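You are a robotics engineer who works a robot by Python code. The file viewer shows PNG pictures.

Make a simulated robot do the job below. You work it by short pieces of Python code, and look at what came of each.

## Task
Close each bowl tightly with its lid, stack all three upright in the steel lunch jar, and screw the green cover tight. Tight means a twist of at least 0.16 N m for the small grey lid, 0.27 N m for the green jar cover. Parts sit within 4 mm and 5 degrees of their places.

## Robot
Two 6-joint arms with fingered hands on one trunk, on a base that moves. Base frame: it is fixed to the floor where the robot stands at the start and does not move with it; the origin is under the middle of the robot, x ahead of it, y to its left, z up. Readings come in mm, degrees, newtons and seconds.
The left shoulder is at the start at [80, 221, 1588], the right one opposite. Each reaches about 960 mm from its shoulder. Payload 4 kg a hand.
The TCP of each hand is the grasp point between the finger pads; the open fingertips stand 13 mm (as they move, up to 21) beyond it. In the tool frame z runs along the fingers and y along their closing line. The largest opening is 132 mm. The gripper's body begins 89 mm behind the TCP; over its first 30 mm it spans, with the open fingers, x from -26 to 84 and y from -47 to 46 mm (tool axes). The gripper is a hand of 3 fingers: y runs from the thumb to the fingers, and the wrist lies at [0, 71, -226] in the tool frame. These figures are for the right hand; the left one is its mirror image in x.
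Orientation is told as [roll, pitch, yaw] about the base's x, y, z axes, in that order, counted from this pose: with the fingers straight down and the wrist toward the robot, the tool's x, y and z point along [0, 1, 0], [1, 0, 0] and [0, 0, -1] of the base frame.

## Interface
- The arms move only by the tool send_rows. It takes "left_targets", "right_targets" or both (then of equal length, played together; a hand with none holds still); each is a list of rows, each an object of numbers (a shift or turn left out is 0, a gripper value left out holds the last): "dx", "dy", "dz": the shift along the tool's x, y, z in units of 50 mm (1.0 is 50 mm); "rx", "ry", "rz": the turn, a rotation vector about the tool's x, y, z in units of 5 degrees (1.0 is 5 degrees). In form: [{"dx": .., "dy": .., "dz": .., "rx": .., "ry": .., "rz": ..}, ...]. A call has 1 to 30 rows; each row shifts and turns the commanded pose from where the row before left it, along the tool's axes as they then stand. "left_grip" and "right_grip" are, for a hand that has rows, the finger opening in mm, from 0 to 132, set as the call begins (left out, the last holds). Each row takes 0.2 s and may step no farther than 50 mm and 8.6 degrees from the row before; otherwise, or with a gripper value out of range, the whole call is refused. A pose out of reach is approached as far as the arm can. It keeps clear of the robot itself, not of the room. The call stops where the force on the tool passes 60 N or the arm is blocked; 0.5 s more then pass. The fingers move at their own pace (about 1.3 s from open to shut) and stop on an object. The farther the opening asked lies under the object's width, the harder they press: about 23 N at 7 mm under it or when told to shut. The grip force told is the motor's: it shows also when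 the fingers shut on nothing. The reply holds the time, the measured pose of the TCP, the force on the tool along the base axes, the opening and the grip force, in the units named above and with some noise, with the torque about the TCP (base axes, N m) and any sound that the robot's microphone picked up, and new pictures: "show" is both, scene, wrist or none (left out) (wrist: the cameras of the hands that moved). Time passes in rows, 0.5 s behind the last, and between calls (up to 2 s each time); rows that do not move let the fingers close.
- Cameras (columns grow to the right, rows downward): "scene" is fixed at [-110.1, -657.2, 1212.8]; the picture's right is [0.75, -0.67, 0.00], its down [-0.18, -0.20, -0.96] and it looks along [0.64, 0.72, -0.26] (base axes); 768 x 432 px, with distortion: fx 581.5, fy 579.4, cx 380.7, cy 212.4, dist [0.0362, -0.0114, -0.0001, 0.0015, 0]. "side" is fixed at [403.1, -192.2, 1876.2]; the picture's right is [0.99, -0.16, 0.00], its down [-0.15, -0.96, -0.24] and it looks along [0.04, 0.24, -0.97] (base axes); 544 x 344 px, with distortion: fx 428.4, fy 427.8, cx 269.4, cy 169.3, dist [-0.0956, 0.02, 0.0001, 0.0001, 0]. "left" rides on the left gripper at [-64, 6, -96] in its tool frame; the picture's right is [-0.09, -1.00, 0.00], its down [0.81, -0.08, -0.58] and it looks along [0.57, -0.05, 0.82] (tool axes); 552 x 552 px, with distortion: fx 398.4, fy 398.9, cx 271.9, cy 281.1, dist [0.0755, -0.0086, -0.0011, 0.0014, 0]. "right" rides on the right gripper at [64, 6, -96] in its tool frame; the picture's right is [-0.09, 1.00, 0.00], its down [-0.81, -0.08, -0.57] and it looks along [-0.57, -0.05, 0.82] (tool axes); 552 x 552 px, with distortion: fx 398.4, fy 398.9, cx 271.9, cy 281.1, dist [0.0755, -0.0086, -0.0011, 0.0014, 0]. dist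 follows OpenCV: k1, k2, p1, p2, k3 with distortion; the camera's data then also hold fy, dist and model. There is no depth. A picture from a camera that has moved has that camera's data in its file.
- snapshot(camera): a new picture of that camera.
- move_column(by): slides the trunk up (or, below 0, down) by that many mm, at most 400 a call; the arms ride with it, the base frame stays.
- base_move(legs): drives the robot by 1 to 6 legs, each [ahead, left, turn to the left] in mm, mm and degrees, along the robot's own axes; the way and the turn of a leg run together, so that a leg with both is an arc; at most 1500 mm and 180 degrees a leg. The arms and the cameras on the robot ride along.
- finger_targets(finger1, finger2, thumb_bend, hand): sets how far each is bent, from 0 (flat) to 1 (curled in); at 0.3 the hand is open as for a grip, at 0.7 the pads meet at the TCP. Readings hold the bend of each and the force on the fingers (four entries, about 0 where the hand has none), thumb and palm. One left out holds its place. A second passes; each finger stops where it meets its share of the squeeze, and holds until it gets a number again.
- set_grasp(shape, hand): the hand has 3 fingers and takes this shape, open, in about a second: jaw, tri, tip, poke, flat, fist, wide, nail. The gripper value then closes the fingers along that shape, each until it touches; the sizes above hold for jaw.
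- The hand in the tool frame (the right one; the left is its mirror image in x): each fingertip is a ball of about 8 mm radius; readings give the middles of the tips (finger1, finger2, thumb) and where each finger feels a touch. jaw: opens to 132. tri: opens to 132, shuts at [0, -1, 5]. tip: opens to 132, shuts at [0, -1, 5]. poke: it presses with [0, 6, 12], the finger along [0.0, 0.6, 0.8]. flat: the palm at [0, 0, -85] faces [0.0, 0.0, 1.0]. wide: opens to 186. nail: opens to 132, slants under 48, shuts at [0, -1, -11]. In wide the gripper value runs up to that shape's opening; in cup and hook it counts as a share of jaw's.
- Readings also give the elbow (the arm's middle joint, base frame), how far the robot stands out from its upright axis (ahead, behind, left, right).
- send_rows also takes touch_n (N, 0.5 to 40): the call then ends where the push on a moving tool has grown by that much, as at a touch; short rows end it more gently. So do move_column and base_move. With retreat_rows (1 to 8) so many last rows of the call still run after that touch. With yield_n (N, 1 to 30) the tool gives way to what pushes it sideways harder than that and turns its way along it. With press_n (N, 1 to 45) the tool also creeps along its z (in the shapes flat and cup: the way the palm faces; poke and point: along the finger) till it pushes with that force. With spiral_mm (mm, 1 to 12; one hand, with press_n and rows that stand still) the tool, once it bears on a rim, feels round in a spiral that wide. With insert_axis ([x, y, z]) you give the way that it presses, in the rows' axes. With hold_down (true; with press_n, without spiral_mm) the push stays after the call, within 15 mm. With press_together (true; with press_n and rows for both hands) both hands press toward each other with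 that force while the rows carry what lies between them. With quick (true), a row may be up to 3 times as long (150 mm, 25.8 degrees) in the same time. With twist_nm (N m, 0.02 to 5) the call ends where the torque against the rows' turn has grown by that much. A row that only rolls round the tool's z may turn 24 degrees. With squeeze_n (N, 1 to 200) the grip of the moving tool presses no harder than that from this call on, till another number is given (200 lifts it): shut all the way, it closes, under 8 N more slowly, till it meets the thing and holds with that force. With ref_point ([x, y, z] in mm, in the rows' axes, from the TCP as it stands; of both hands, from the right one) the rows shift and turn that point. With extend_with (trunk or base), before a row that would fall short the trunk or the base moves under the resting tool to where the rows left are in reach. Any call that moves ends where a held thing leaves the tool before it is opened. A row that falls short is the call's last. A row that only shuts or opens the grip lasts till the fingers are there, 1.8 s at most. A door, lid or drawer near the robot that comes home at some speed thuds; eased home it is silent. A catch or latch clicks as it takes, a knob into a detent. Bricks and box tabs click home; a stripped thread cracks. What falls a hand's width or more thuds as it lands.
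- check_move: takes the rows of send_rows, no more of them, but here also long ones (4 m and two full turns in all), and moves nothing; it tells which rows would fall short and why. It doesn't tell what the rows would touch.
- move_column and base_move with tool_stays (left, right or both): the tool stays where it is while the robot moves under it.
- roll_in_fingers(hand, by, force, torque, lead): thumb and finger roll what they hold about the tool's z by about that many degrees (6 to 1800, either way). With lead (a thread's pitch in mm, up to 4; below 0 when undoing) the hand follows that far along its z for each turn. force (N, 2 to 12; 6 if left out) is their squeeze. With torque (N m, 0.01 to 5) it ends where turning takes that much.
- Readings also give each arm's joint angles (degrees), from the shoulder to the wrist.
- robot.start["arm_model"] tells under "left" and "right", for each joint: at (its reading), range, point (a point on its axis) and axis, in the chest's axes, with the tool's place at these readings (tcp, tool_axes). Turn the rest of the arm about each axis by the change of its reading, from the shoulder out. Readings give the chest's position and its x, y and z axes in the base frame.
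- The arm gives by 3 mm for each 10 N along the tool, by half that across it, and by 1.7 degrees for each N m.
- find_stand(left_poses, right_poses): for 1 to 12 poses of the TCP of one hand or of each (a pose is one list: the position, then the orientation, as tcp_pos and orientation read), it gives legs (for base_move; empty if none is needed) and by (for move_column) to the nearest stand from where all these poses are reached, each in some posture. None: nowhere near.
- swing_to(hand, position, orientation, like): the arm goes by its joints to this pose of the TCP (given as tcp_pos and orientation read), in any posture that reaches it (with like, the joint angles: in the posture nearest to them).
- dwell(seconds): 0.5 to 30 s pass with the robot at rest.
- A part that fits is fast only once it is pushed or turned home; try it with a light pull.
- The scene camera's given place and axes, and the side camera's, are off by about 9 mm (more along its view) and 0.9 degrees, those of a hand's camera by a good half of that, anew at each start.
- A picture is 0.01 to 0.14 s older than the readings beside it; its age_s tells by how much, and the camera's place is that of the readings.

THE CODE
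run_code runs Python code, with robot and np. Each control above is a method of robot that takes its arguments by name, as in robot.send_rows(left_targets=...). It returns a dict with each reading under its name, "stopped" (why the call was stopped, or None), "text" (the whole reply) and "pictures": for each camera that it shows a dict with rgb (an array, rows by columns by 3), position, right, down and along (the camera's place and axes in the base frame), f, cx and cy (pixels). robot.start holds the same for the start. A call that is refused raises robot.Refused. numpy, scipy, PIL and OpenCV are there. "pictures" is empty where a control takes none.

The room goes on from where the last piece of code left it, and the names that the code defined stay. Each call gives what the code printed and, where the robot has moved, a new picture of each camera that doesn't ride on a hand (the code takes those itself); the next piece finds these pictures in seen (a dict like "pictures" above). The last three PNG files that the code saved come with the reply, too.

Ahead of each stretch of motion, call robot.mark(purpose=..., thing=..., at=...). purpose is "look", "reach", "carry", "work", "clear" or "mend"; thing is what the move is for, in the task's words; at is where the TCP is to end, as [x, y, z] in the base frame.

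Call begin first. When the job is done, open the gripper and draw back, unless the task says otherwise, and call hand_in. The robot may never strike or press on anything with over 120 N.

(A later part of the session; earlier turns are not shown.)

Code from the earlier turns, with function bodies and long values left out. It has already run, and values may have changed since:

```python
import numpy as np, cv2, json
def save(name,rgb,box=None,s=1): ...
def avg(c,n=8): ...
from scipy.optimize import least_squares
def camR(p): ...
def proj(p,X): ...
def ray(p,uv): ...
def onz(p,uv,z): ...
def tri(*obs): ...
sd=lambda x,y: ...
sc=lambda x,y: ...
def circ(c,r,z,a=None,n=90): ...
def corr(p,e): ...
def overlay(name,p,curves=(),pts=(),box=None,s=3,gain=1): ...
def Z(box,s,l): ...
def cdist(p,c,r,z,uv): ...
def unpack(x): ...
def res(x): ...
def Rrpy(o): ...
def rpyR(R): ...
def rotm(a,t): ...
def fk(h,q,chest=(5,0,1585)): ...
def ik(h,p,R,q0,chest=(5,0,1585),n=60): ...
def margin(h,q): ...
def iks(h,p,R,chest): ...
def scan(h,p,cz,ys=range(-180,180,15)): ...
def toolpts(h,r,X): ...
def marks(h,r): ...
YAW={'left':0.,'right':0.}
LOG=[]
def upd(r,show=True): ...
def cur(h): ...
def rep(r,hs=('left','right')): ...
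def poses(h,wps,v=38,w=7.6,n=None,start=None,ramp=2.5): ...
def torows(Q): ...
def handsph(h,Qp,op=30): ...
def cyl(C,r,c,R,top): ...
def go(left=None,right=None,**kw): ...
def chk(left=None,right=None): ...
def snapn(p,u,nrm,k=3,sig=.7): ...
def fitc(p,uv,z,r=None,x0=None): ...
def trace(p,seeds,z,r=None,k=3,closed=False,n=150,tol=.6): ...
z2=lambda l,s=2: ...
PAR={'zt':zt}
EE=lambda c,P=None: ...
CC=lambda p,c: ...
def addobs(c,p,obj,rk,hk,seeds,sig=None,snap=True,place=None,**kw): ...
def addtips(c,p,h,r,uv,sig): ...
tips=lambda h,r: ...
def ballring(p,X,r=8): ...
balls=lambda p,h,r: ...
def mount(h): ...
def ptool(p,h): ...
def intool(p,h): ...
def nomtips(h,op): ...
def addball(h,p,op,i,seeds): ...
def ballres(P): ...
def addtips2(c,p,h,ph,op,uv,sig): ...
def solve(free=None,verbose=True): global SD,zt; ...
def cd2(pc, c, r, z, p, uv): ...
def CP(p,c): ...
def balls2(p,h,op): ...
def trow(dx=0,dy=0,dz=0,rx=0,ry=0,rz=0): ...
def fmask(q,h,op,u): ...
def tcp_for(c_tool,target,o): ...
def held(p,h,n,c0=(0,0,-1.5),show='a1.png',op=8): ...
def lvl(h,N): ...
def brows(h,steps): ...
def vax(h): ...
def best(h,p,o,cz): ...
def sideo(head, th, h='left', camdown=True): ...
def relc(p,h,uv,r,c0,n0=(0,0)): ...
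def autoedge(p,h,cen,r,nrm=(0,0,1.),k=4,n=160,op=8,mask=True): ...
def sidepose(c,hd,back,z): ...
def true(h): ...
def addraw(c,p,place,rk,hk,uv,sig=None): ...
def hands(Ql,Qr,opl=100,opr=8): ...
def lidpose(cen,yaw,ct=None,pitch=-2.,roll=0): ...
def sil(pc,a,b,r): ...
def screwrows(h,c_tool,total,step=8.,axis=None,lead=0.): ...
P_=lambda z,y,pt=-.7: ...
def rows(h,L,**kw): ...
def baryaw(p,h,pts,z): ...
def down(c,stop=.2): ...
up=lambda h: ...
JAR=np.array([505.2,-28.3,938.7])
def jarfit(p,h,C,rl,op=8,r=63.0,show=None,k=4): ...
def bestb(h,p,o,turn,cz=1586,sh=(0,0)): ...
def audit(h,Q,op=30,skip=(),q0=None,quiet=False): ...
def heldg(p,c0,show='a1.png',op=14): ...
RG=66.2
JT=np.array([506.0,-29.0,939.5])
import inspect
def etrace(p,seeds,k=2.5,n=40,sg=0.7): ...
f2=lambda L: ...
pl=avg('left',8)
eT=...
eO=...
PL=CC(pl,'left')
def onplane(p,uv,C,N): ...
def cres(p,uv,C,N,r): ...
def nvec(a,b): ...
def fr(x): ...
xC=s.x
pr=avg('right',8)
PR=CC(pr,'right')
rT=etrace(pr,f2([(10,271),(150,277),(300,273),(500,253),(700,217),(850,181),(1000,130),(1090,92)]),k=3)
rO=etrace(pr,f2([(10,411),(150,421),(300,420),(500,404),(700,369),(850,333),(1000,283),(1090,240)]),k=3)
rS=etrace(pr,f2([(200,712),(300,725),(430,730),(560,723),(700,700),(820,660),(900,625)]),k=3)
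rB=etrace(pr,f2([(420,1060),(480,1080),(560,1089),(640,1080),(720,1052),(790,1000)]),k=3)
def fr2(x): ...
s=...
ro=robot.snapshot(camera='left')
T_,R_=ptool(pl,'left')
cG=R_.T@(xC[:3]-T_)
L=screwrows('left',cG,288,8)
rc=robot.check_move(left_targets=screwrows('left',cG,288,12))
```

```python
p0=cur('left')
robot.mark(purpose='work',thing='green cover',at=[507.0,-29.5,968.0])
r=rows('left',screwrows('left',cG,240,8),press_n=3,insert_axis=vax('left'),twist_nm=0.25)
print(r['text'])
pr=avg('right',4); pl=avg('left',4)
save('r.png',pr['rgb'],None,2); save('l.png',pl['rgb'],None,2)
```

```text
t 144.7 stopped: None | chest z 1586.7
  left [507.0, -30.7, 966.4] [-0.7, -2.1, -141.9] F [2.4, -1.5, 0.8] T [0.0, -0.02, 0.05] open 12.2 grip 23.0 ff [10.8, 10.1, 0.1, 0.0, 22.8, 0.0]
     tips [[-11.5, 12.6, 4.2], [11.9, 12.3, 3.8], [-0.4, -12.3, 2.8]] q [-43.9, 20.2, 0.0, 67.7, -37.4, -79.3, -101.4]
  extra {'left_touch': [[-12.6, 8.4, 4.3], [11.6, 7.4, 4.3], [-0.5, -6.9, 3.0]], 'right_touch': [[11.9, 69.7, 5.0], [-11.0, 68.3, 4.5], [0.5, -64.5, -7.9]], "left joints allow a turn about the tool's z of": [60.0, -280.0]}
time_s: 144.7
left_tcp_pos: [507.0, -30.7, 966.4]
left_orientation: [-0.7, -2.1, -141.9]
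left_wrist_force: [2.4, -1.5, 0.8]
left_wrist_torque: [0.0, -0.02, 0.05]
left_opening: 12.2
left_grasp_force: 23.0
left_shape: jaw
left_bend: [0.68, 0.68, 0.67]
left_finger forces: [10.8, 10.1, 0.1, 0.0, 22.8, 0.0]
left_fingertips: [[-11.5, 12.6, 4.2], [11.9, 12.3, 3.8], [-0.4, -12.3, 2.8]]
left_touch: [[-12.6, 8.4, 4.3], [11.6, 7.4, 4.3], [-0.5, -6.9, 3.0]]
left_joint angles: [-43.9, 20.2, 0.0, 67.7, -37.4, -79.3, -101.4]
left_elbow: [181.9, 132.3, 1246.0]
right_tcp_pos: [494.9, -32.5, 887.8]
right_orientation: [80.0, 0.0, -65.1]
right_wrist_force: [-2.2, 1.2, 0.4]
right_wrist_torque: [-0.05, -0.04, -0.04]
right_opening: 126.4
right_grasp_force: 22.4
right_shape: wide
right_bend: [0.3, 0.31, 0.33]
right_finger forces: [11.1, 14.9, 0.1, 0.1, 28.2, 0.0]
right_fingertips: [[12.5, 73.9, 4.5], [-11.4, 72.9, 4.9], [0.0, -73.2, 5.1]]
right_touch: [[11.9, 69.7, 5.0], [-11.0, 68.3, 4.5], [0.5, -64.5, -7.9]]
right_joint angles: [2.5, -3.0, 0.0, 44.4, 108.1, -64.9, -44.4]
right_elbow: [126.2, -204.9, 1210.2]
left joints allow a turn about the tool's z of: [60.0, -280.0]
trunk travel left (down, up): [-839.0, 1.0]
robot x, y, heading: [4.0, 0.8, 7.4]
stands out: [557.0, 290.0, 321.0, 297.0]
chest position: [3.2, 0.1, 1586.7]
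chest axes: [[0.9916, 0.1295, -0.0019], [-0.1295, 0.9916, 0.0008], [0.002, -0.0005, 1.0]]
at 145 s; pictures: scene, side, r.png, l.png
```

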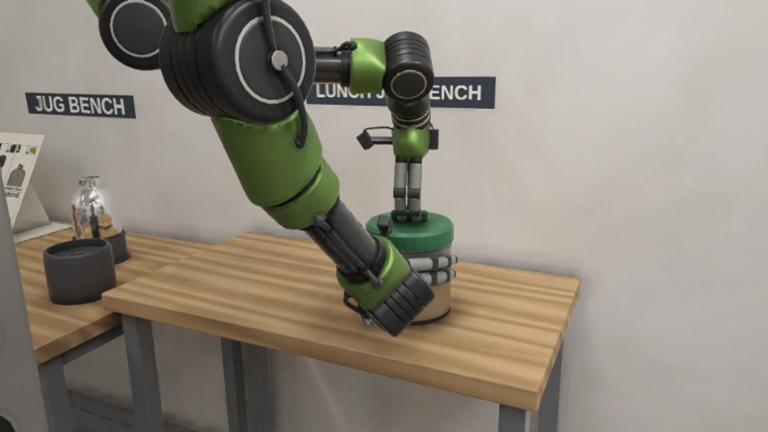

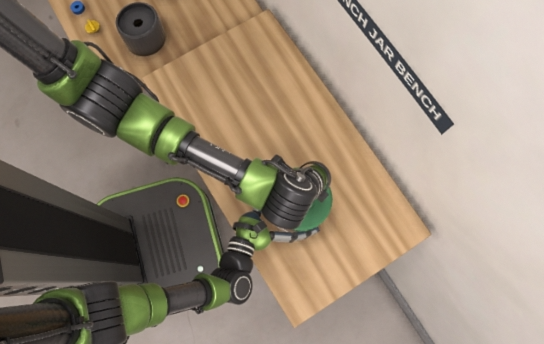

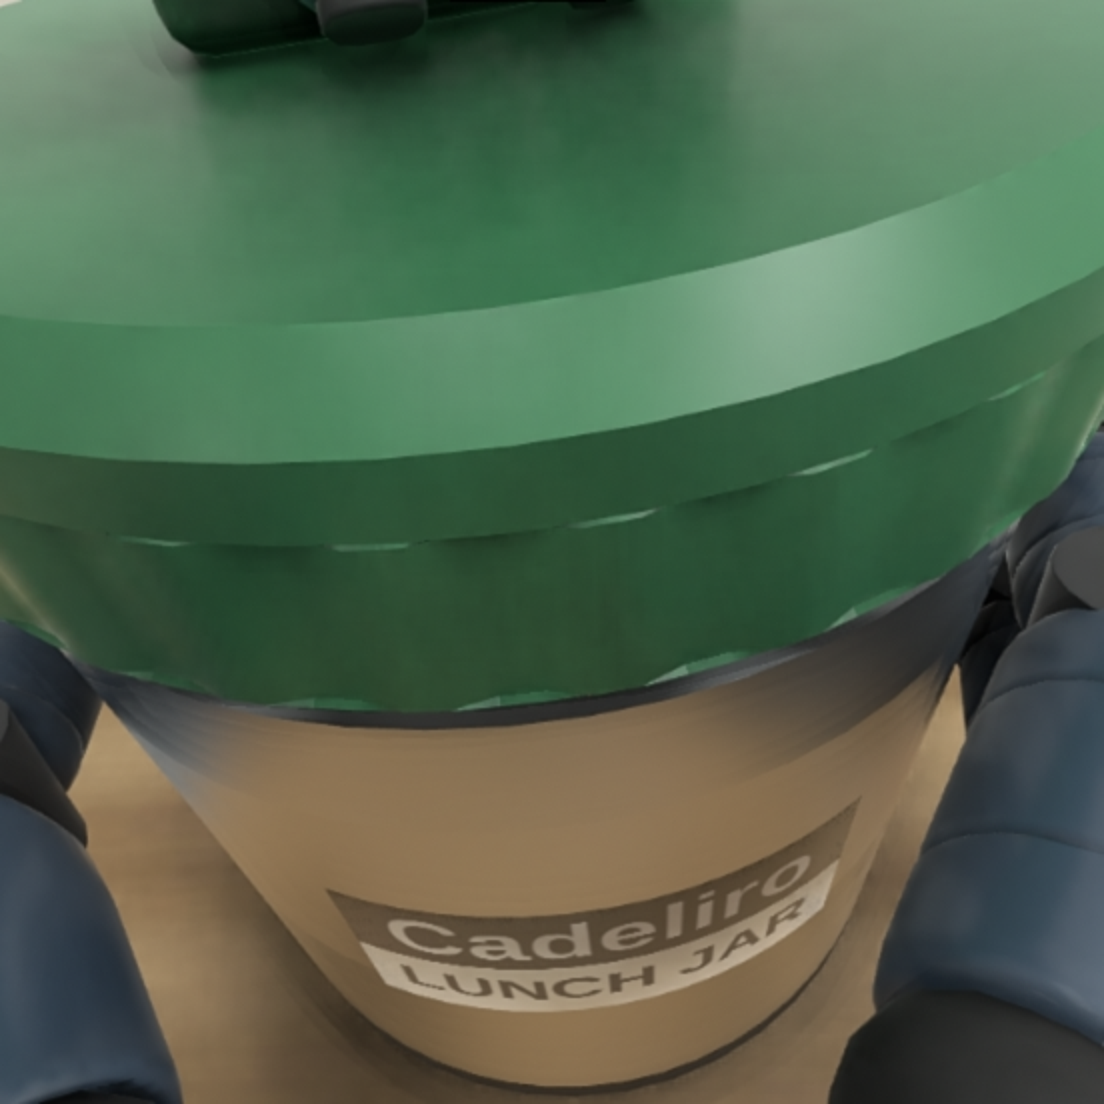

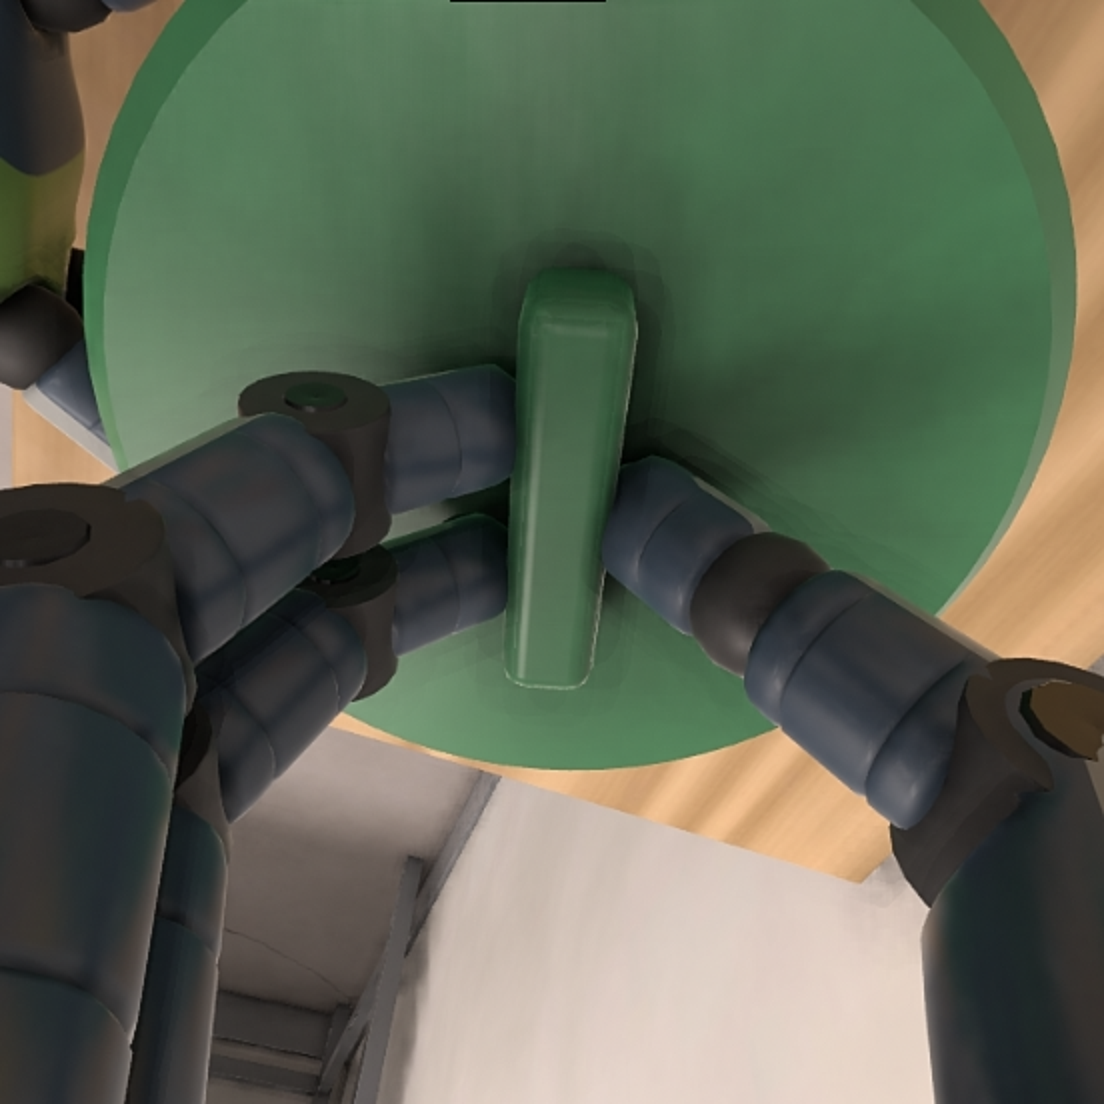

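```python
def coverR(p,x0,show=None):
    P=CC(p,'right'); x=np.array(x0,float)
    for it in range(2):
        E=[]
        for r_,dz_ in ((RG,0),(71.2,-5.1)):
            a=np.radians(np.linspace(170,250,160)); X=np.c_[x[0]+r_*np.cos(a),x[1]+r_*np.sin(a),np.full(len(a),x[2]+dz_)]
            u=proj(P,X); u=u[(u[:,0]>6)&(u[:,0]<545)&(u[:,1]>6)&(u[:,1]<545)]
            E.append(etrace(p,u[::max(1,len(u)//10)],k=12 if it==0 else 3))
        f=lambda y:np.r_[cres(P,E[0],y[:3],nvec(*y[3:5]),RG),cres(P,E[1],y[:3]-5.1*nvec(*y[3:5]),nvec(*y[3:5]),71.2),0.02*y[3:5]]
        s=least_squares(f,np.r_[x[:3],0,0],loss='soft_l1',f_scale=0.1); x=s.x
    print('cover top (right cam)',x.round(2),np.median(np.abs(s.fun)).round(3))
    if show: overlay(show,P,pts=[np.vstack(E)],s=2)
    return x
xr=coverR(pr,[505,-29.5,953])
robot.mark(purpose='work',thing='green cover',at=[507.0,-29.5,965.5])
r=rows('left',screwrows('left',cG,50,5),press_n=3,insert_axis=vax('left'),twist_nm=0.25)
print(r['right_wrist_force'],r['right_wrist_torque'],r['right_orientation'],r.get('sound'))
pr=avg('right',4); pl=avg('left',4)
xr=coverR(pr,xr-[0,0,0.7,0,0],'a2.png')
```

```text
cover top (right cam) [504.9 -29.6 953.7   0.1   0.1] 0.017
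t 147.3 stopped: None | chest z 1586.7
  left [506.5, -32.1, 966.8] [-0.7, -2.1, 168.0] F [3.1, 0.0, 1.0] T [-0.01, -0.04, 0.07] open 12.7 grip 23.1 ff [10.3, 9.8, 0.0, 0.0, 24.4, 0.0]
     tips [[-11.5, 12.6, 4.2], [11.9, 12.3, 3.8], [-0.4, -12.3, 2.8]] q [-39.9, 13.0, 0.0, 77.7, -15.7, -55.7, -155.0]
  extra {'left_touch': [[-12.3, 7.0, 4.0], [11.2, 7.4, 4.1], [0.9, -7.5, 3.9]], 'right_touch': [[12.2, 65.3, -15.5], [-10.9, 68.5, 3.5], [0.5, -64.1, -8.3]], "left joints allow a turn about the tool's z of": [10.0, -330.0]}
[-3.3, -0.1, 0.2] [-0.03, -0.02, -0.11] [80.1, 0.0, -65.1] None
cover top (right cam) [504.8 -29.5 953.1   0.2  -0. ] 0.023
at 147 s; pictures: scene, side, a2.png
```

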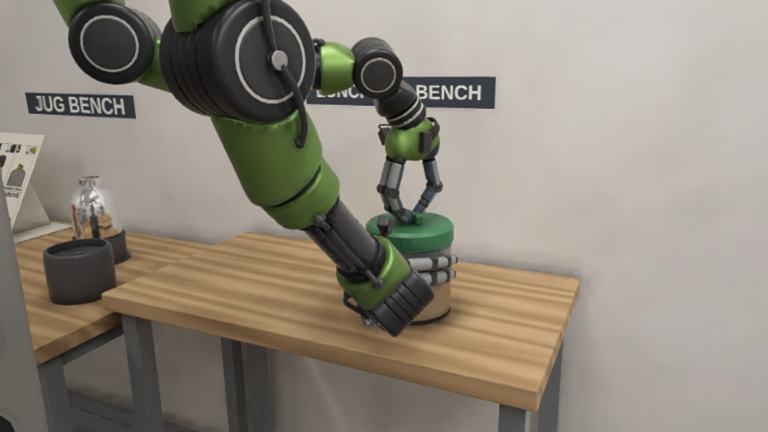

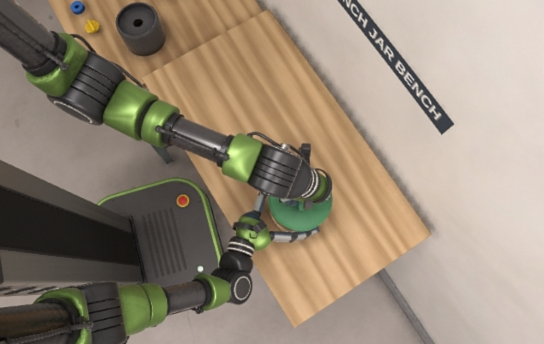

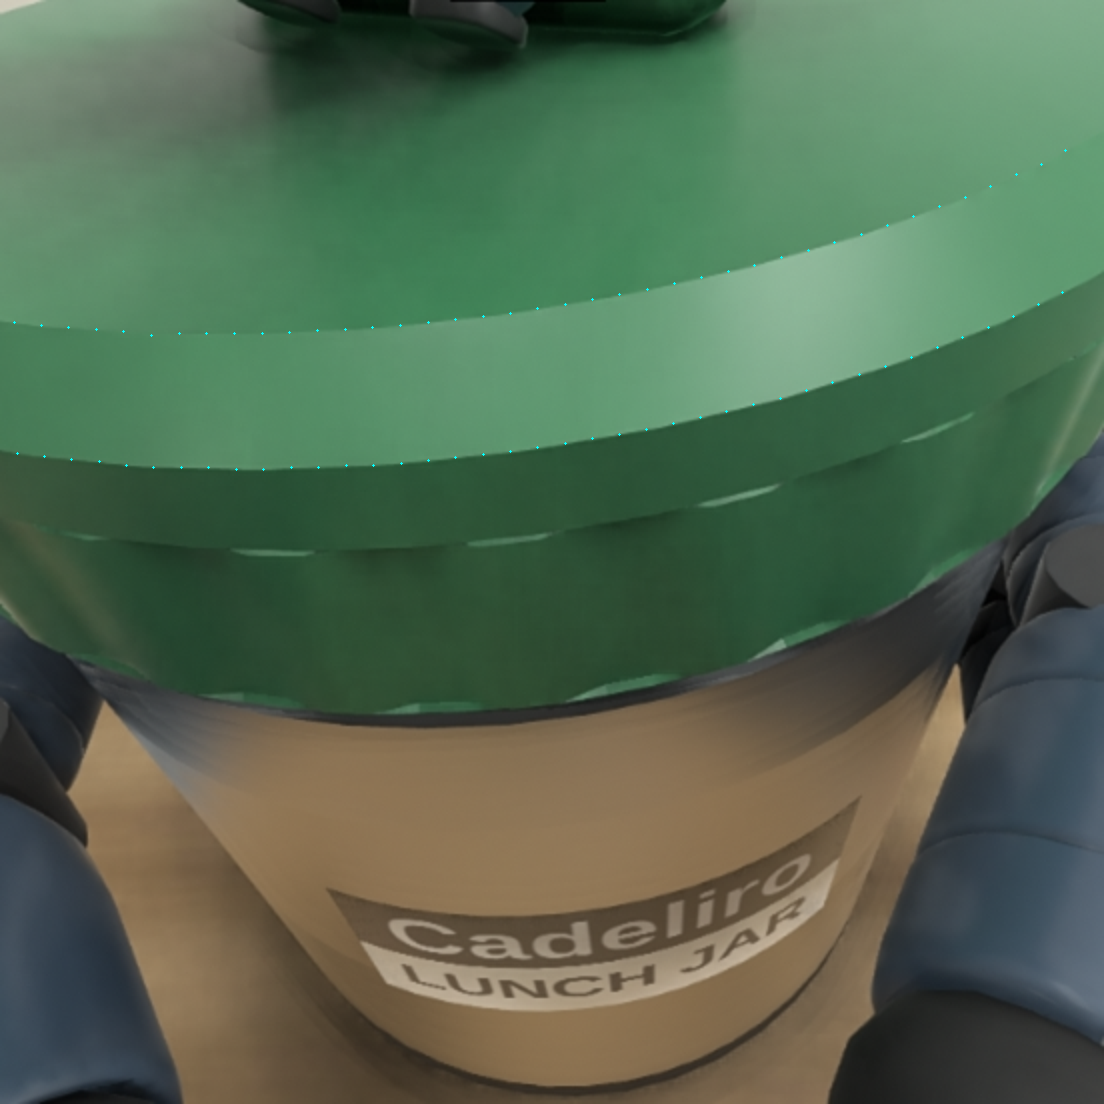

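```python
seenop={}
for r_ in LOG:
    for h in('left','right'):
        if r_.get(h+'_shape')=='jaw': seenop[round(r_[h+'_opening'])]=(h,r_[h+'_fingertips'])
for k in sorted(seenop): print(k,seenop[k])
print(YAW,cur('left'))
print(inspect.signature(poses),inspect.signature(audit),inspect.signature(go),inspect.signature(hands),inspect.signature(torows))
print(poses.__doc__,audit.__doc__,go.__doc__)
pl=avg('left',6); PL=CC(pl,'left')
def coverL(p,x0,show=None):
    P=CC(p,'left'); x=np.array(x0,float); T,R=ptool(p,'left')
    eT=np.vstack([etrace(p,f2([(228,10),(180,75),(140,155),(112,245),(103,320),(106,380)]),k=4),etrace(p,f2([(922,8),(965,58),(1005,125),(1035,200),(1052,290),(1050,380)]),k=4),etrace(p,f2([(355,717),(450,753),(560,767),(660,760),(740,742)]),k=4)])
    eO=np.vstack([etrace(p,f2([(172,10),(130,80),(98,170),(82,290),(90,380)]),k=4),etrace(p,f2([(990,10),(1030,80),(1062,170),(1077,270),(1070,360)]),k=4)])
    f=lambda y:np.r_[cres(P,eT,y[:3],nvec(*y[3:5]),RG),cres(P,eO,y[:3]-5.1*nvec(*y[3:5]),nvec(*y[3:5]),71.2)]
    s=least_squares(f,np.r_[x[:3],0,0],loss='soft_l1',f_scale=0.1); x=s.x
    print('cover top (left cam)',x.round(2),np.median(np.abs(s.fun)).round(3),'cam TCP',T,'in tool',R.T@(x[:3]-T))
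    if show: overlay(show,P,pts=[np.vstack([eT,eO])],s=2)
    return x
xl=coverL(pl,[507,-30,953],'a1.png')
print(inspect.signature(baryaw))
```

```text
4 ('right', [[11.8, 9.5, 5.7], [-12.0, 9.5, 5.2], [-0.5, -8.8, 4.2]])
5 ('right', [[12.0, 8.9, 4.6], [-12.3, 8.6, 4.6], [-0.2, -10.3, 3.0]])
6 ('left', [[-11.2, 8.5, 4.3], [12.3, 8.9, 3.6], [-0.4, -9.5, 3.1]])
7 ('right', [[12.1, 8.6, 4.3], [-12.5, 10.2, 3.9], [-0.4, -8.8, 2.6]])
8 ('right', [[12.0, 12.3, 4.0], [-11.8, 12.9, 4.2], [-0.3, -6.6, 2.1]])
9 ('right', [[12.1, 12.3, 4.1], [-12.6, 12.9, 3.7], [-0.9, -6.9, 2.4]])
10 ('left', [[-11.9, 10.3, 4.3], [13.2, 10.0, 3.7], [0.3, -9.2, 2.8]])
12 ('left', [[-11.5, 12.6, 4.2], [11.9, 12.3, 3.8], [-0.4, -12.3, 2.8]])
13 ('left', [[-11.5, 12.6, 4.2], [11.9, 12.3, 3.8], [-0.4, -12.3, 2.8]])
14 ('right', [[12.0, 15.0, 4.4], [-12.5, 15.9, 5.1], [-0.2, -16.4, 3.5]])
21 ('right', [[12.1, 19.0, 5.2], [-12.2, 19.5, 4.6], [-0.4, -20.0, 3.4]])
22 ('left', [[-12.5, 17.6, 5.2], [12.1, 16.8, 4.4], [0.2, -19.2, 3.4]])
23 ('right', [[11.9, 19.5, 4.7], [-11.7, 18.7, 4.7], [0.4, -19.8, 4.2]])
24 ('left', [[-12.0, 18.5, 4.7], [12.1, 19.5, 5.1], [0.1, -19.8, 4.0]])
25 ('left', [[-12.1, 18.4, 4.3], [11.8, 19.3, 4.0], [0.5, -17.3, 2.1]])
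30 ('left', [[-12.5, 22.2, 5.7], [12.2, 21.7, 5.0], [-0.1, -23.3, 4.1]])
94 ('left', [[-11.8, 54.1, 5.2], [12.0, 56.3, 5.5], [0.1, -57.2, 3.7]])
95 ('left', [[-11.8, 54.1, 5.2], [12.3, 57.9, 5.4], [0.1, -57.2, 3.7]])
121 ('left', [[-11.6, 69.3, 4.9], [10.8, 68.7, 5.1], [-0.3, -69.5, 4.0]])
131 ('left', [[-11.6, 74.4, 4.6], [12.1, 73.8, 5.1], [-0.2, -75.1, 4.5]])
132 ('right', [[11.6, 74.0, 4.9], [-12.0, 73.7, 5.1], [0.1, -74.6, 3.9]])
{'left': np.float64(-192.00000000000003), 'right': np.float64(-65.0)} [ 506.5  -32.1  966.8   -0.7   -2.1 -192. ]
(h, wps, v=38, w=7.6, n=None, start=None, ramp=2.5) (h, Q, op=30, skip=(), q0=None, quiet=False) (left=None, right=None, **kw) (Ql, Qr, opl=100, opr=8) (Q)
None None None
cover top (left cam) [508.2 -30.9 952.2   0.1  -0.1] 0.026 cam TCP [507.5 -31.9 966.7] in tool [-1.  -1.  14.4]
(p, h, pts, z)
at 147 s; pictures: a1.png
```

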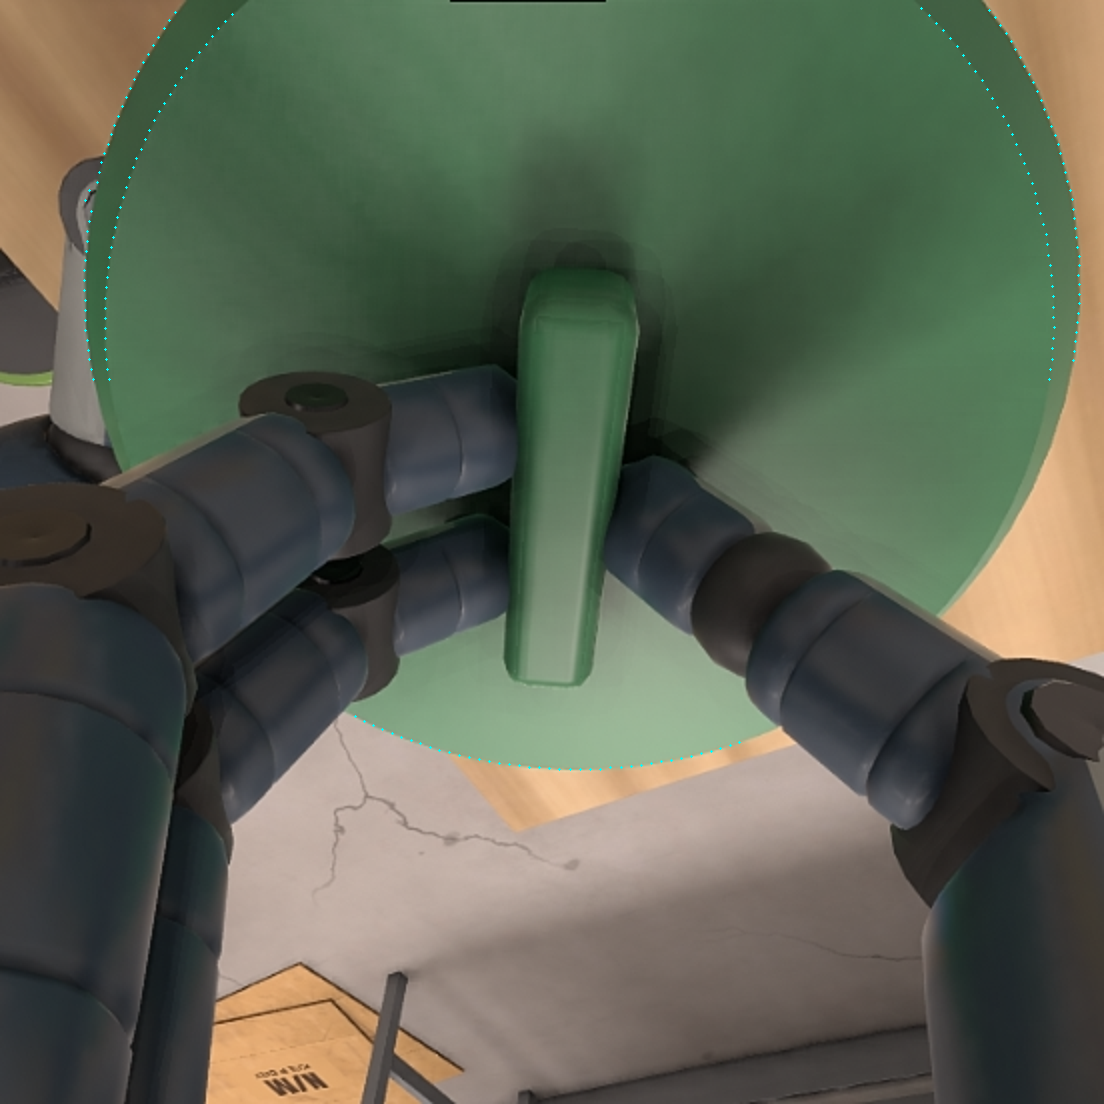

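```python
s0=cur('left')
def regrip(s0,cx,cy,zg,zh,y1,pit=-1.5,out=0):
    y0=s0[5]; Q=[s0.copy(),s0.copy()]
    n=22
    ys=np.r_[0,0,0.3,2.5]; zs=np.r_[0.18,0.5,0.8,0.95]
    for a,b in zip(ys,zs): Q.append(np.r_[s0[:2],s0[2]+b*(zh-s0[2]),s0[3:5],y0+a])
    for i in range(1,n):
        t=i/n; y=y0+2.5+(y1-2.0-y0-2.5)*t; u=min(1,t*2)
        Q.append(np.r_[s0[0]+(cx-s0[0])*u+out*np.sin(np.pi*t),s0[1]+(cy-s0[1])*u,zh-(0.6 if i==n-1 else 0),s0[3]*(1-u),s0[4]+(pit-s0[4])*u,y])
    for a,b in ((2.0,0.85),(0.2,0.5),(0,0.15),(0,0)): Q.append(np.r_[cx,cy,zg+b*(zh-zg),0,pit,y1-a])
    return np.array(Q)
Q=regrip(s0,507,-30.2,967.2,985.0,-12)
print(len(Q)); print(Q.round(1))
audit('left',Q,30,skip=('jar','green','yellow','blue','orange','lidA','lidB','lidT'))
hands(Q[15],[cur('right')],30,127)
for i in (5,10,15,20,25,30): print(i,hands(Q[i],[cur('right')],30,127))
L=torows(Q); print(len(L)); print(robot.check_move(left_targets=L)['text'])
```

```text
31
[[ 506.5  -32.1  966.8   -0.7   -2.1 -192. ]
 [ 506.5  -32.1  966.8   -0.7   -2.1 -192. ]
 [ 506.5  -32.1  970.1   -0.7   -2.1 -192. ]
 [ 506.5  -32.1  975.9   -0.7   -2.1 -192. ]
 [ 506.5  -32.1  981.4   -0.7   -2.1 -191.7]
 [ 506.5  -32.1  984.1   -0.7   -2.1 -189.5]
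 [ 506.5  -31.9  985.    -0.6   -2.  -181.5]
 [ 506.6  -31.8  985.    -0.6   -2.  -173.5]
 [ 506.6  -31.6  985.    -0.5   -1.9 -165.6]
 [ 506.7  -31.4  985.    -0.4   -1.9 -157.6]
 [ 506.7  -31.2  985.    -0.4   -1.8 -149.6]
 [ 506.8  -31.1  985.    -0.3   -1.8 -141.6]
 [ 506.8  -30.9  985.    -0.3   -1.7 -133.7]
 [ 506.9  -30.7  985.    -0.2   -1.7 -125.7]
 [ 506.9  -30.5  985.    -0.1   -1.6 -117.7]
 [ 507.   -30.4  985.    -0.1   -1.6 -109.7]
 [ 507.   -30.2  985.    -0.    -1.5 -101.8]
 [ 507.   -30.2  985.    -0.    -1.5  -93.8]
 [ 507.   -30.2  985.    -0.    -1.5  -85.8]
 [ 507.   -30.2  985.    -0.    -1.5  -77.8]
 [ 507.   -30.2  985.    -0.    -1.5  -69.8]
 [ 507.   -30.2  985.    -0.    -1.5  -61.9]
 [ 507.   -30.2  985.    -0.    -1.5  -53.9]
 [ 507.   -30.2  985.    -0.    -1.5  -45.9]
 [ 507.   -30.2  985.    -0.    -1.5  -37.9]
 [ 507.   -30.2  985.    -0.    -1.5  -30. ]
 [ 507.   -30.2  984.4   -0.    -1.5  -22. ]
 [ 507.   -30.2  982.3    0.    -1.5  -14. ]
 [ 507.   -30.2  976.1    0.    -1.5  -12.2]
 [ 507.   -30.2  969.9    0.    -1.5  -12. ]
 [ 507.   -30.2  967.2    0.    -1.5  -12. ]]
left 30 rows; margins [16, 16, 16, 16, 16, 19, 28, 37, 45, 41, 37, 33, 28, 24, 20, 16, 12, 9, 6, 3, 1, 0, -1, -2, -2, -2, -2, -1, 0, 1, 2] q end [ -35.   39.   36.   11. -113.   16.] max dq 9 min elbow 36
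   clear {}
5 44.8
10 45.1
15 48.9
20 65.2
25 64.4
30 48.9
30
left hand would fall short: row 22, 23, 25 (row 22: joint 5 at its end (1 is at the shoulder); short by 2.0 mm and 4.0 degrees; another posture of the arm reaches the last pose; with extend_with the robot looks for a place from which the rows are in reach)
left fingertips at the last pose, as now bent (base frame): [[516.0, -42.0, 962.0], [520.0, -19.0, 962.0], [493.0, -25.0, 962.0]]
at 147 s; pictures: scene, side
```

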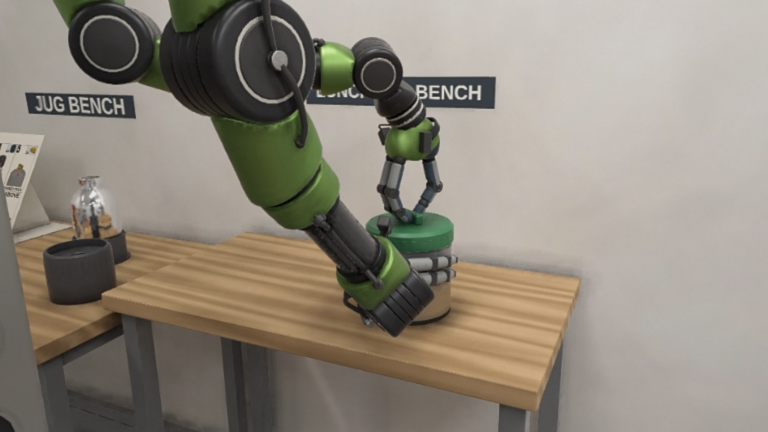

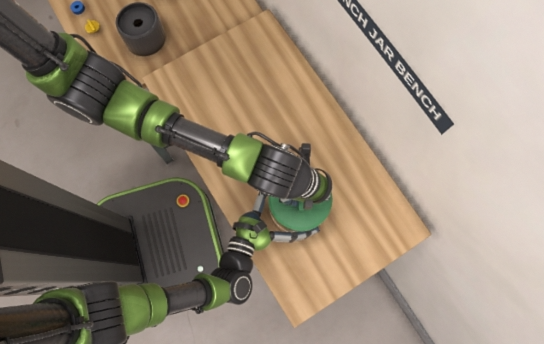

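```python
SK=('jar','green','yellow','blue','orange','lidA','lidB','lidT')
for dp,dr,dx,dy in ((-4,0,0,0),(4,0,0,0),(0,4,0,0),(0,-4,0,0),(0,0,8,0),(0,0,0,-8)):
    Q2=Q.copy(); w=np.interp(np.arange(31),[0,12,21,26,30],[0,0,1,1,0])
    Q2[:,4]+=dp*w; Q2[:,3]+=dr*w; Q2[:,0]+=dx*w; Q2[:,1]+=dy*w
    print(dp,dr,dx,dy); audit('left',Q2,30,skip=SK)
```

```text
-4 0 0 0
left 30 rows; margins [16, 16, 16, 16, 16, 19, 28, 37, 45, 41, 37, 33, 28, 24, 20, 16, 13, 10, 7, 4, 2, 0, -1, -2, -2, -3, -2, -1, 0, 1, 2] q end [ -35.   39.   36.   11. -113.   16.] max dq 9 min elbow 36
   clear {}
4 0 0 0
left 30 rows; margins [16, 16, 16, 16, 16, 19, 28, 37, 45, 41, 37, 33, 28, 24, 20, 16, 12, 9, 6, 3, 1, 0, 0, 0, 0, 0, 0, 0, 0, 2, 2] q end [ -35.   39.   36.   11. -113.   16.] max dq 9 min elbow 28
   clear {}
0 4 0 0
left 30 rows; margins [16, 16, 16, 16, 16, 19, 28, 37, 45, 41, 37, 33, 28, 24, 20, 17, 13, 10, 6, 4, 1, 0, -1, -2, -2, -2, -2, -1, 0, 1, 2] q end [ -35.   39.   36.   11. -113.   16.] max dq 9 min elbow 36
   clear {}
0 -4 0 0
left 30 rows; margins [16, 16, 16, 16, 16, 19, 28, 37, 45, 41, 37, 33, 28, 24, 20, 16, 12, 9, 6, 4, 2, 0, 0, -1, -2, -2, -2, -1, 0, 1, 2] q end [ -35.   39.   36.   11. -113.   16.] max dq 9 min elbow 36
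   clear {}
0 0 8 0
left 30 rows; margins [16, 16, 16, 16, 16, 19, 28, 37, 45, 41, 37, 33, 28, 24, 20, 16, 13, 10, 7, 4, 3, 1, 0, 0, 0, -1, 0, 0, 0, 2, 2] q end [ -35.   39.   36.   11. -113.   16.] max dq 9 min elbow 36
   clear {}
0 0 0 -8
left 30 rows; margins [16, 16, 16, 16, 16, 19, 28, 37, 45, 41, 37, 33, 28, 24, 20, 16, 13, 9, 6, 4, 2, 0, 0, -1, -1, -1, -1, 0, 0, 2, 2] q end [ -35.   39.   36.   11. -113.   16.] max dq 9 min elbow 36
   clear {}
at 147 s; pictures: none, as the robot has not moved
```

```python
Q=regrip(s0,507,-30.2,967.2,984.5,-12,pit=-1.0)
Q2=Q.copy(); w=np.interp(np.arange(31),[0,12,21,26,27,28,29,30],[0,0,1,1,0.8,0.5,0.15,0])
Q2[:,4]+=1.5*w; Q2[:,0]+=11*w; Q2[:,1]+=-8*w
audit('left',Q2,42,skip=SK)
print(Q2[-8:].round(1))
L=torows(Q2); print(robot.check_move(left_targets=L)['text'])
print([round(hands(Q2[i],[cur('right')],42,127)) for i in range(0,31,3)])
```

```text
left 30 rows; margins [16, 16, 16, 16, 16, 19, 28, 37, 45, 41, 37, 33, 28, 24, 20, 16, 13, 10, 7, 5, 4, 3, 3, 3, 3, 3, 4, 2, 2, 2, 2] q end [ -35.   40.   35.   11. -112.   16.] max dq 9 min elbow 23
   clear {}
[[518.  -38.2 984.5  -0.    0.5 -45.9]
 [518.  -38.2 984.5  -0.    0.5 -37.9]
 [518.  -38.2 984.5  -0.    0.5 -30. ]
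 [518.  -38.2 983.9  -0.    0.5 -22. ]
 [515.8 -36.6 981.9   0.    0.2 -14. ]
 [512.5 -34.2 975.8   0.   -0.2 -12.2]
 [508.6 -31.4 969.8   0.   -0.8 -12. ]
 [507.  -30.2 967.2   0.   -1.  -12. ]]
every row is in reach
left fingertips at the last pose, as now bent (base frame): [[516.0, -42.0, 962.0], [520.0, -19.0, 962.0], [493.0, -25.0, 963.0]]
[37, 40, 41, 41, 40, 49, 64, 66, 70, 55, 47]
at 147 s; pictures: scene, side
```

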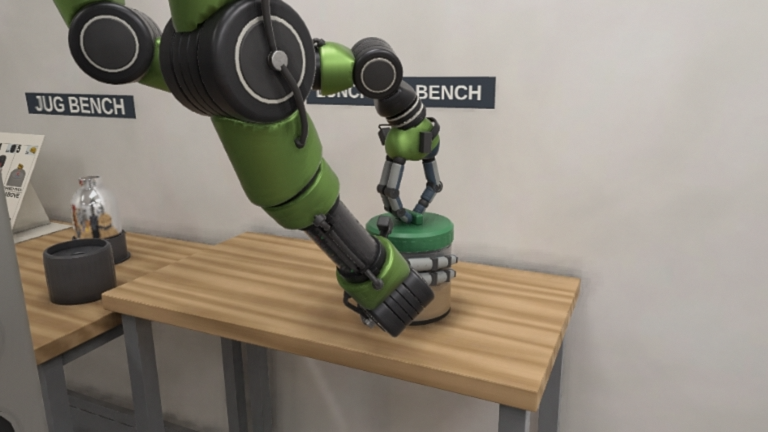

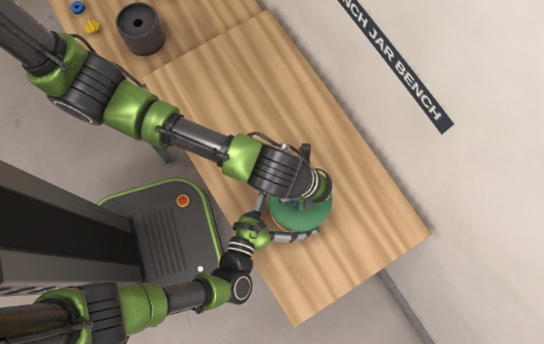

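```python
Q=regrip(s0,507,-30.2,968.0,985.0,-12,pit=-1.0)
Q2=Q.copy(); w=0.85*np.interp(np.arange(31),[0,12,21,26,27,28,29,30],[0,0,1,1,0.8,0.5,0.15,0])
Q2[:,4]+=1.5*w; Q2[:,0]+=11*w; Q2[:,1]+=-8*w
audit('left',Q2,42,skip=SK)
robot.mark(purpose='reach',thing='green cover',at=[507.0,-30.2,968.0])
r=rows('left',torows(Q2),left_grip=42)
print(YAW, r['right_wrist_force'],r['right_wrist_torque'])
pr=avg('right',4); pl=avg('left',4)
xr=coverR(pr,xr)
save('l.png',pl['rgb'],None,2)
```

```text
left 30 rows; margins [16, 16, 16, 16, 16, 19, 28, 37, 45, 41, 37, 33, 28, 24, 20, 16, 13, 10, 7, 5, 3, 2, 2, 2, 1, 1, 2, 1, 2, 2, 2] q end [ -35.   40.   35.   11. -113.   16.] max dq 9 min elbow 27
   clear {}
t 154.8 stopped: None | chest z 1585.4
  left [506.0, -30.7, 983.1] [0.1, 0.2, -11.9] F [-4.9, 0.7, 35.3] T [0.22, 0.63, -0.07] open 43.4 grip 5.6 ff [0.0, 7.6, 0.0, 0.0, 35.2, 0.0]
     tips [[-12.1, 26.4, 5.0], [12.2, 33.9, 5.6], [0.5, -27.8, 2.4]] q [-34.9, 39.9, 0.0, 36.6, 11.1, -115.4, 16.9]
  extra {'left_touch': [None, [11.1, 30.5, 10.3], [0.6, -28.4, 11.2]], 'right_touch': [[11.8, 68.8, 3.7], [-10.3, 68.0, 2.4], [-0.3, -63.9, -6.4]], "left joints allow a turn about the tool's z of": [190.0, -150.0]}
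{'left': np.float64(-11.900000000000006), 'right': np.float64(-65.0)} [4.9, -3.2, -0.9] [-0.02, -0.03, -0.03]
cover top (right cam) [506.3 -30.4 952.8   0.1   0.1] 0.022
at 155 s; pictures: scene, side, l.png
```

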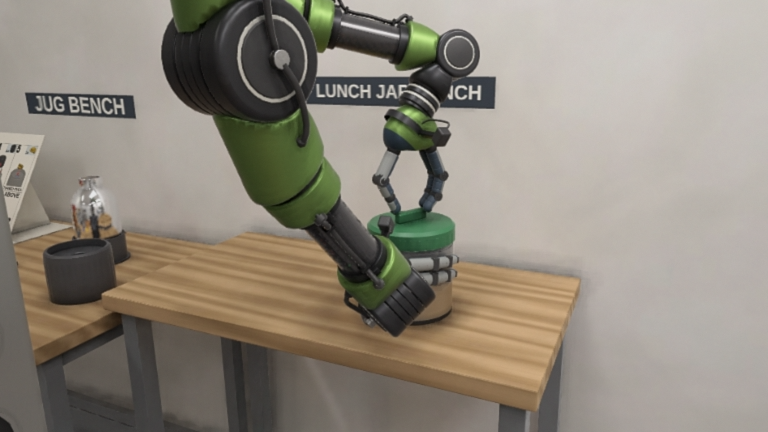

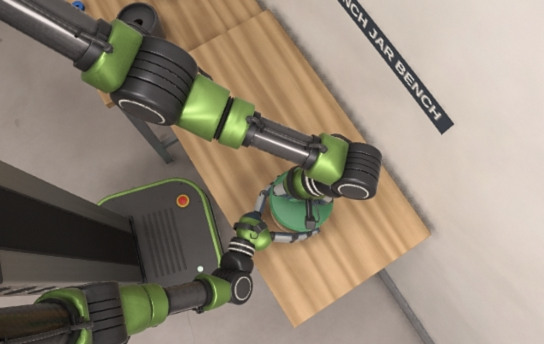

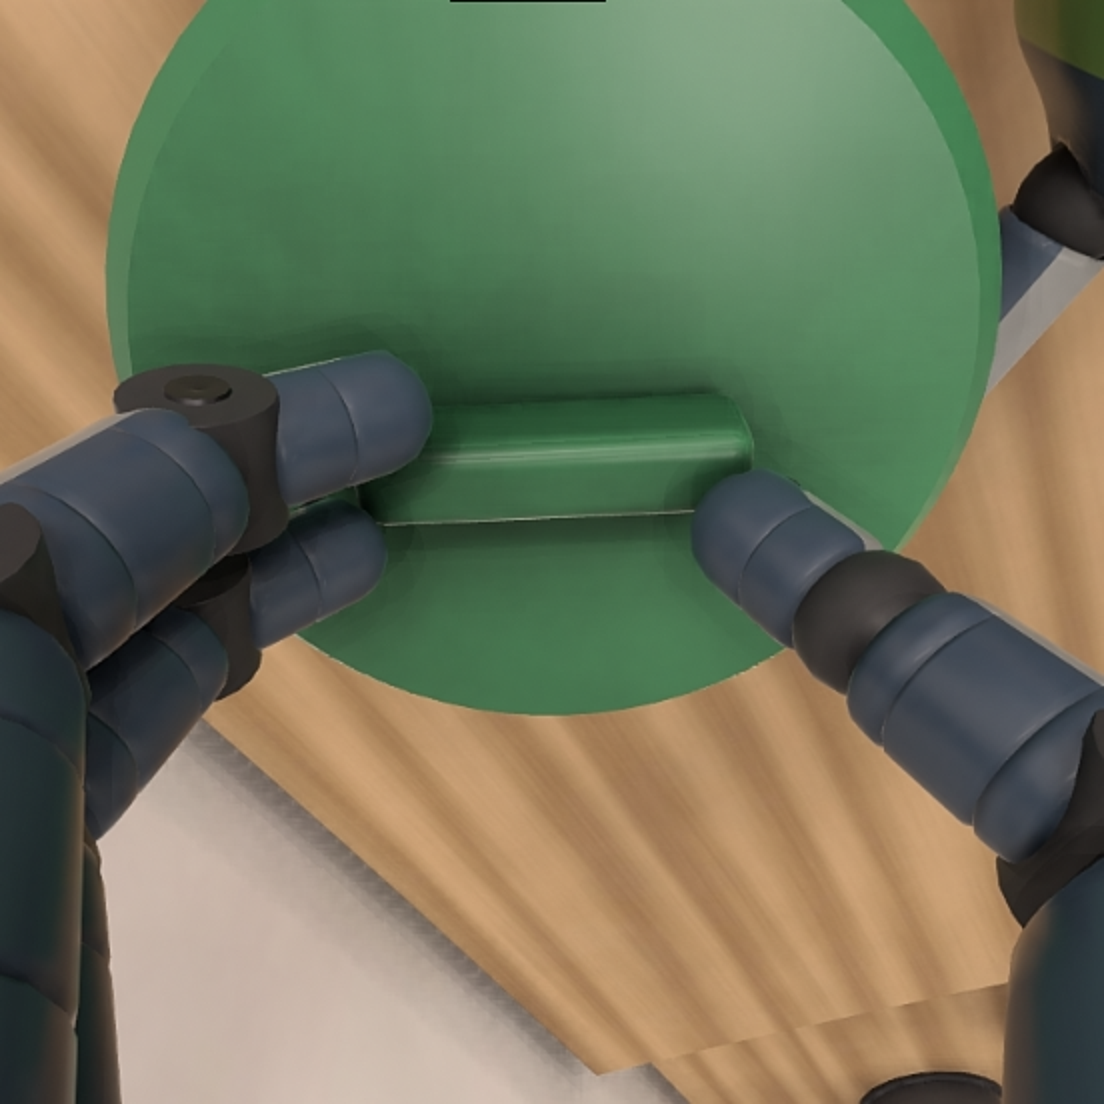

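```python
pl=avg('left',6); PL=CC(pl,'left')
e1=etrace(pl,f2([(400,524),(500,520),(600,516),(680,512)]),k=3)
X=onz(PL,e1,970.0); d=np.linalg.svd(X[:,:2]-X[:,:2].mean(0))[2][0]; beta=np.degrees(np.arctan2(d[1],d[0])); print('bar dir',beta,'grip yaw',(beta-90)%180)
e2=etrace(pl,f2([(450,404),(550,399),(650,395),(700,393)]),k=4)
X2=onz(PL,e2,952.5); d=np.linalg.svd(X2[:,:2]-X2[:,:2].mean(0))[2][0]; print('bar foot dir',np.degrees(np.arctan2(d[1],d[0])))
eT=np.vstack([etrace(pl,f2([(232,15),(185,85),(150,165),(130,260),(129,340)]),k=4),etrace(pl,f2([(850,8),(905,70),(950,150),(976,240),(978,330)]),k=4),etrace(pl,f2([(310,643),(420,695),(560,715),(680,698),(770,660)]),k=4)])
eO=np.vstack([etrace(pl,f2([(200,10),(150,90),(118,180),(106,280),(112,360)]),k=4),etrace(pl,f2([(910,8),(955,80),(988,170),(1001,260),(995,350)]),k=4)])
f=lambda y:np.r_[cres(PL,eT,y[:3],nvec(*y[3:5]),RG),cres(PL,eO,y[:3]-5.1*nvec(*y[3:5]),nvec(*y[3:5]),71.2)]
s=least_squares(f,np.r_[507,-30,953,0,0],loss='soft_l1',f_scale=0.1); print(s.x.round(2),np.median(np.abs(s.fun)),ptool(pl,'left')[0])
overlay('a1.png',PL,pts=[np.vstack([eT,eO,e1,e2])],s=2)
pr=avg('right',6); xr=coverR(pr,xr,'a2.png'); PR=CC(pr,'right')
rS2=etrace(pr,f2([(260,721),(340,727),(430,729),(520,725),(600,716)]),k=4); rB2=etrace(pr,f2([(420,1058),(480,1078),(560,1087),(640,1078),(720,1050),(790,1000)]),k=4)
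for nm,u,r_ in (('shoulder',rS2,68),('bottom',rB2,68)):
    print(nm,least_squares(lambda z:cres(PR,u,np.r_[xr[:2],z],np.array([0,0,1.]),r_),[900.]).x)
print(PR['position'])
```

```text
bar dir 177.07766271621026 grip yaw 87.07766271621026
bar foot dir 177.65744007137047
[508.3 -30.6 954.2  -0.    0.1] 0.03062771449286572 [507.4 -30.5 982.8]
cover top (right cam) [506.3 -30.5 952.8   0.2   0.1] 0.021
shoulder [917.4]
bottom [806.9]
[413.9 -82.1 972.3]
at 155 s; pictures: a1.png, a2.png
```

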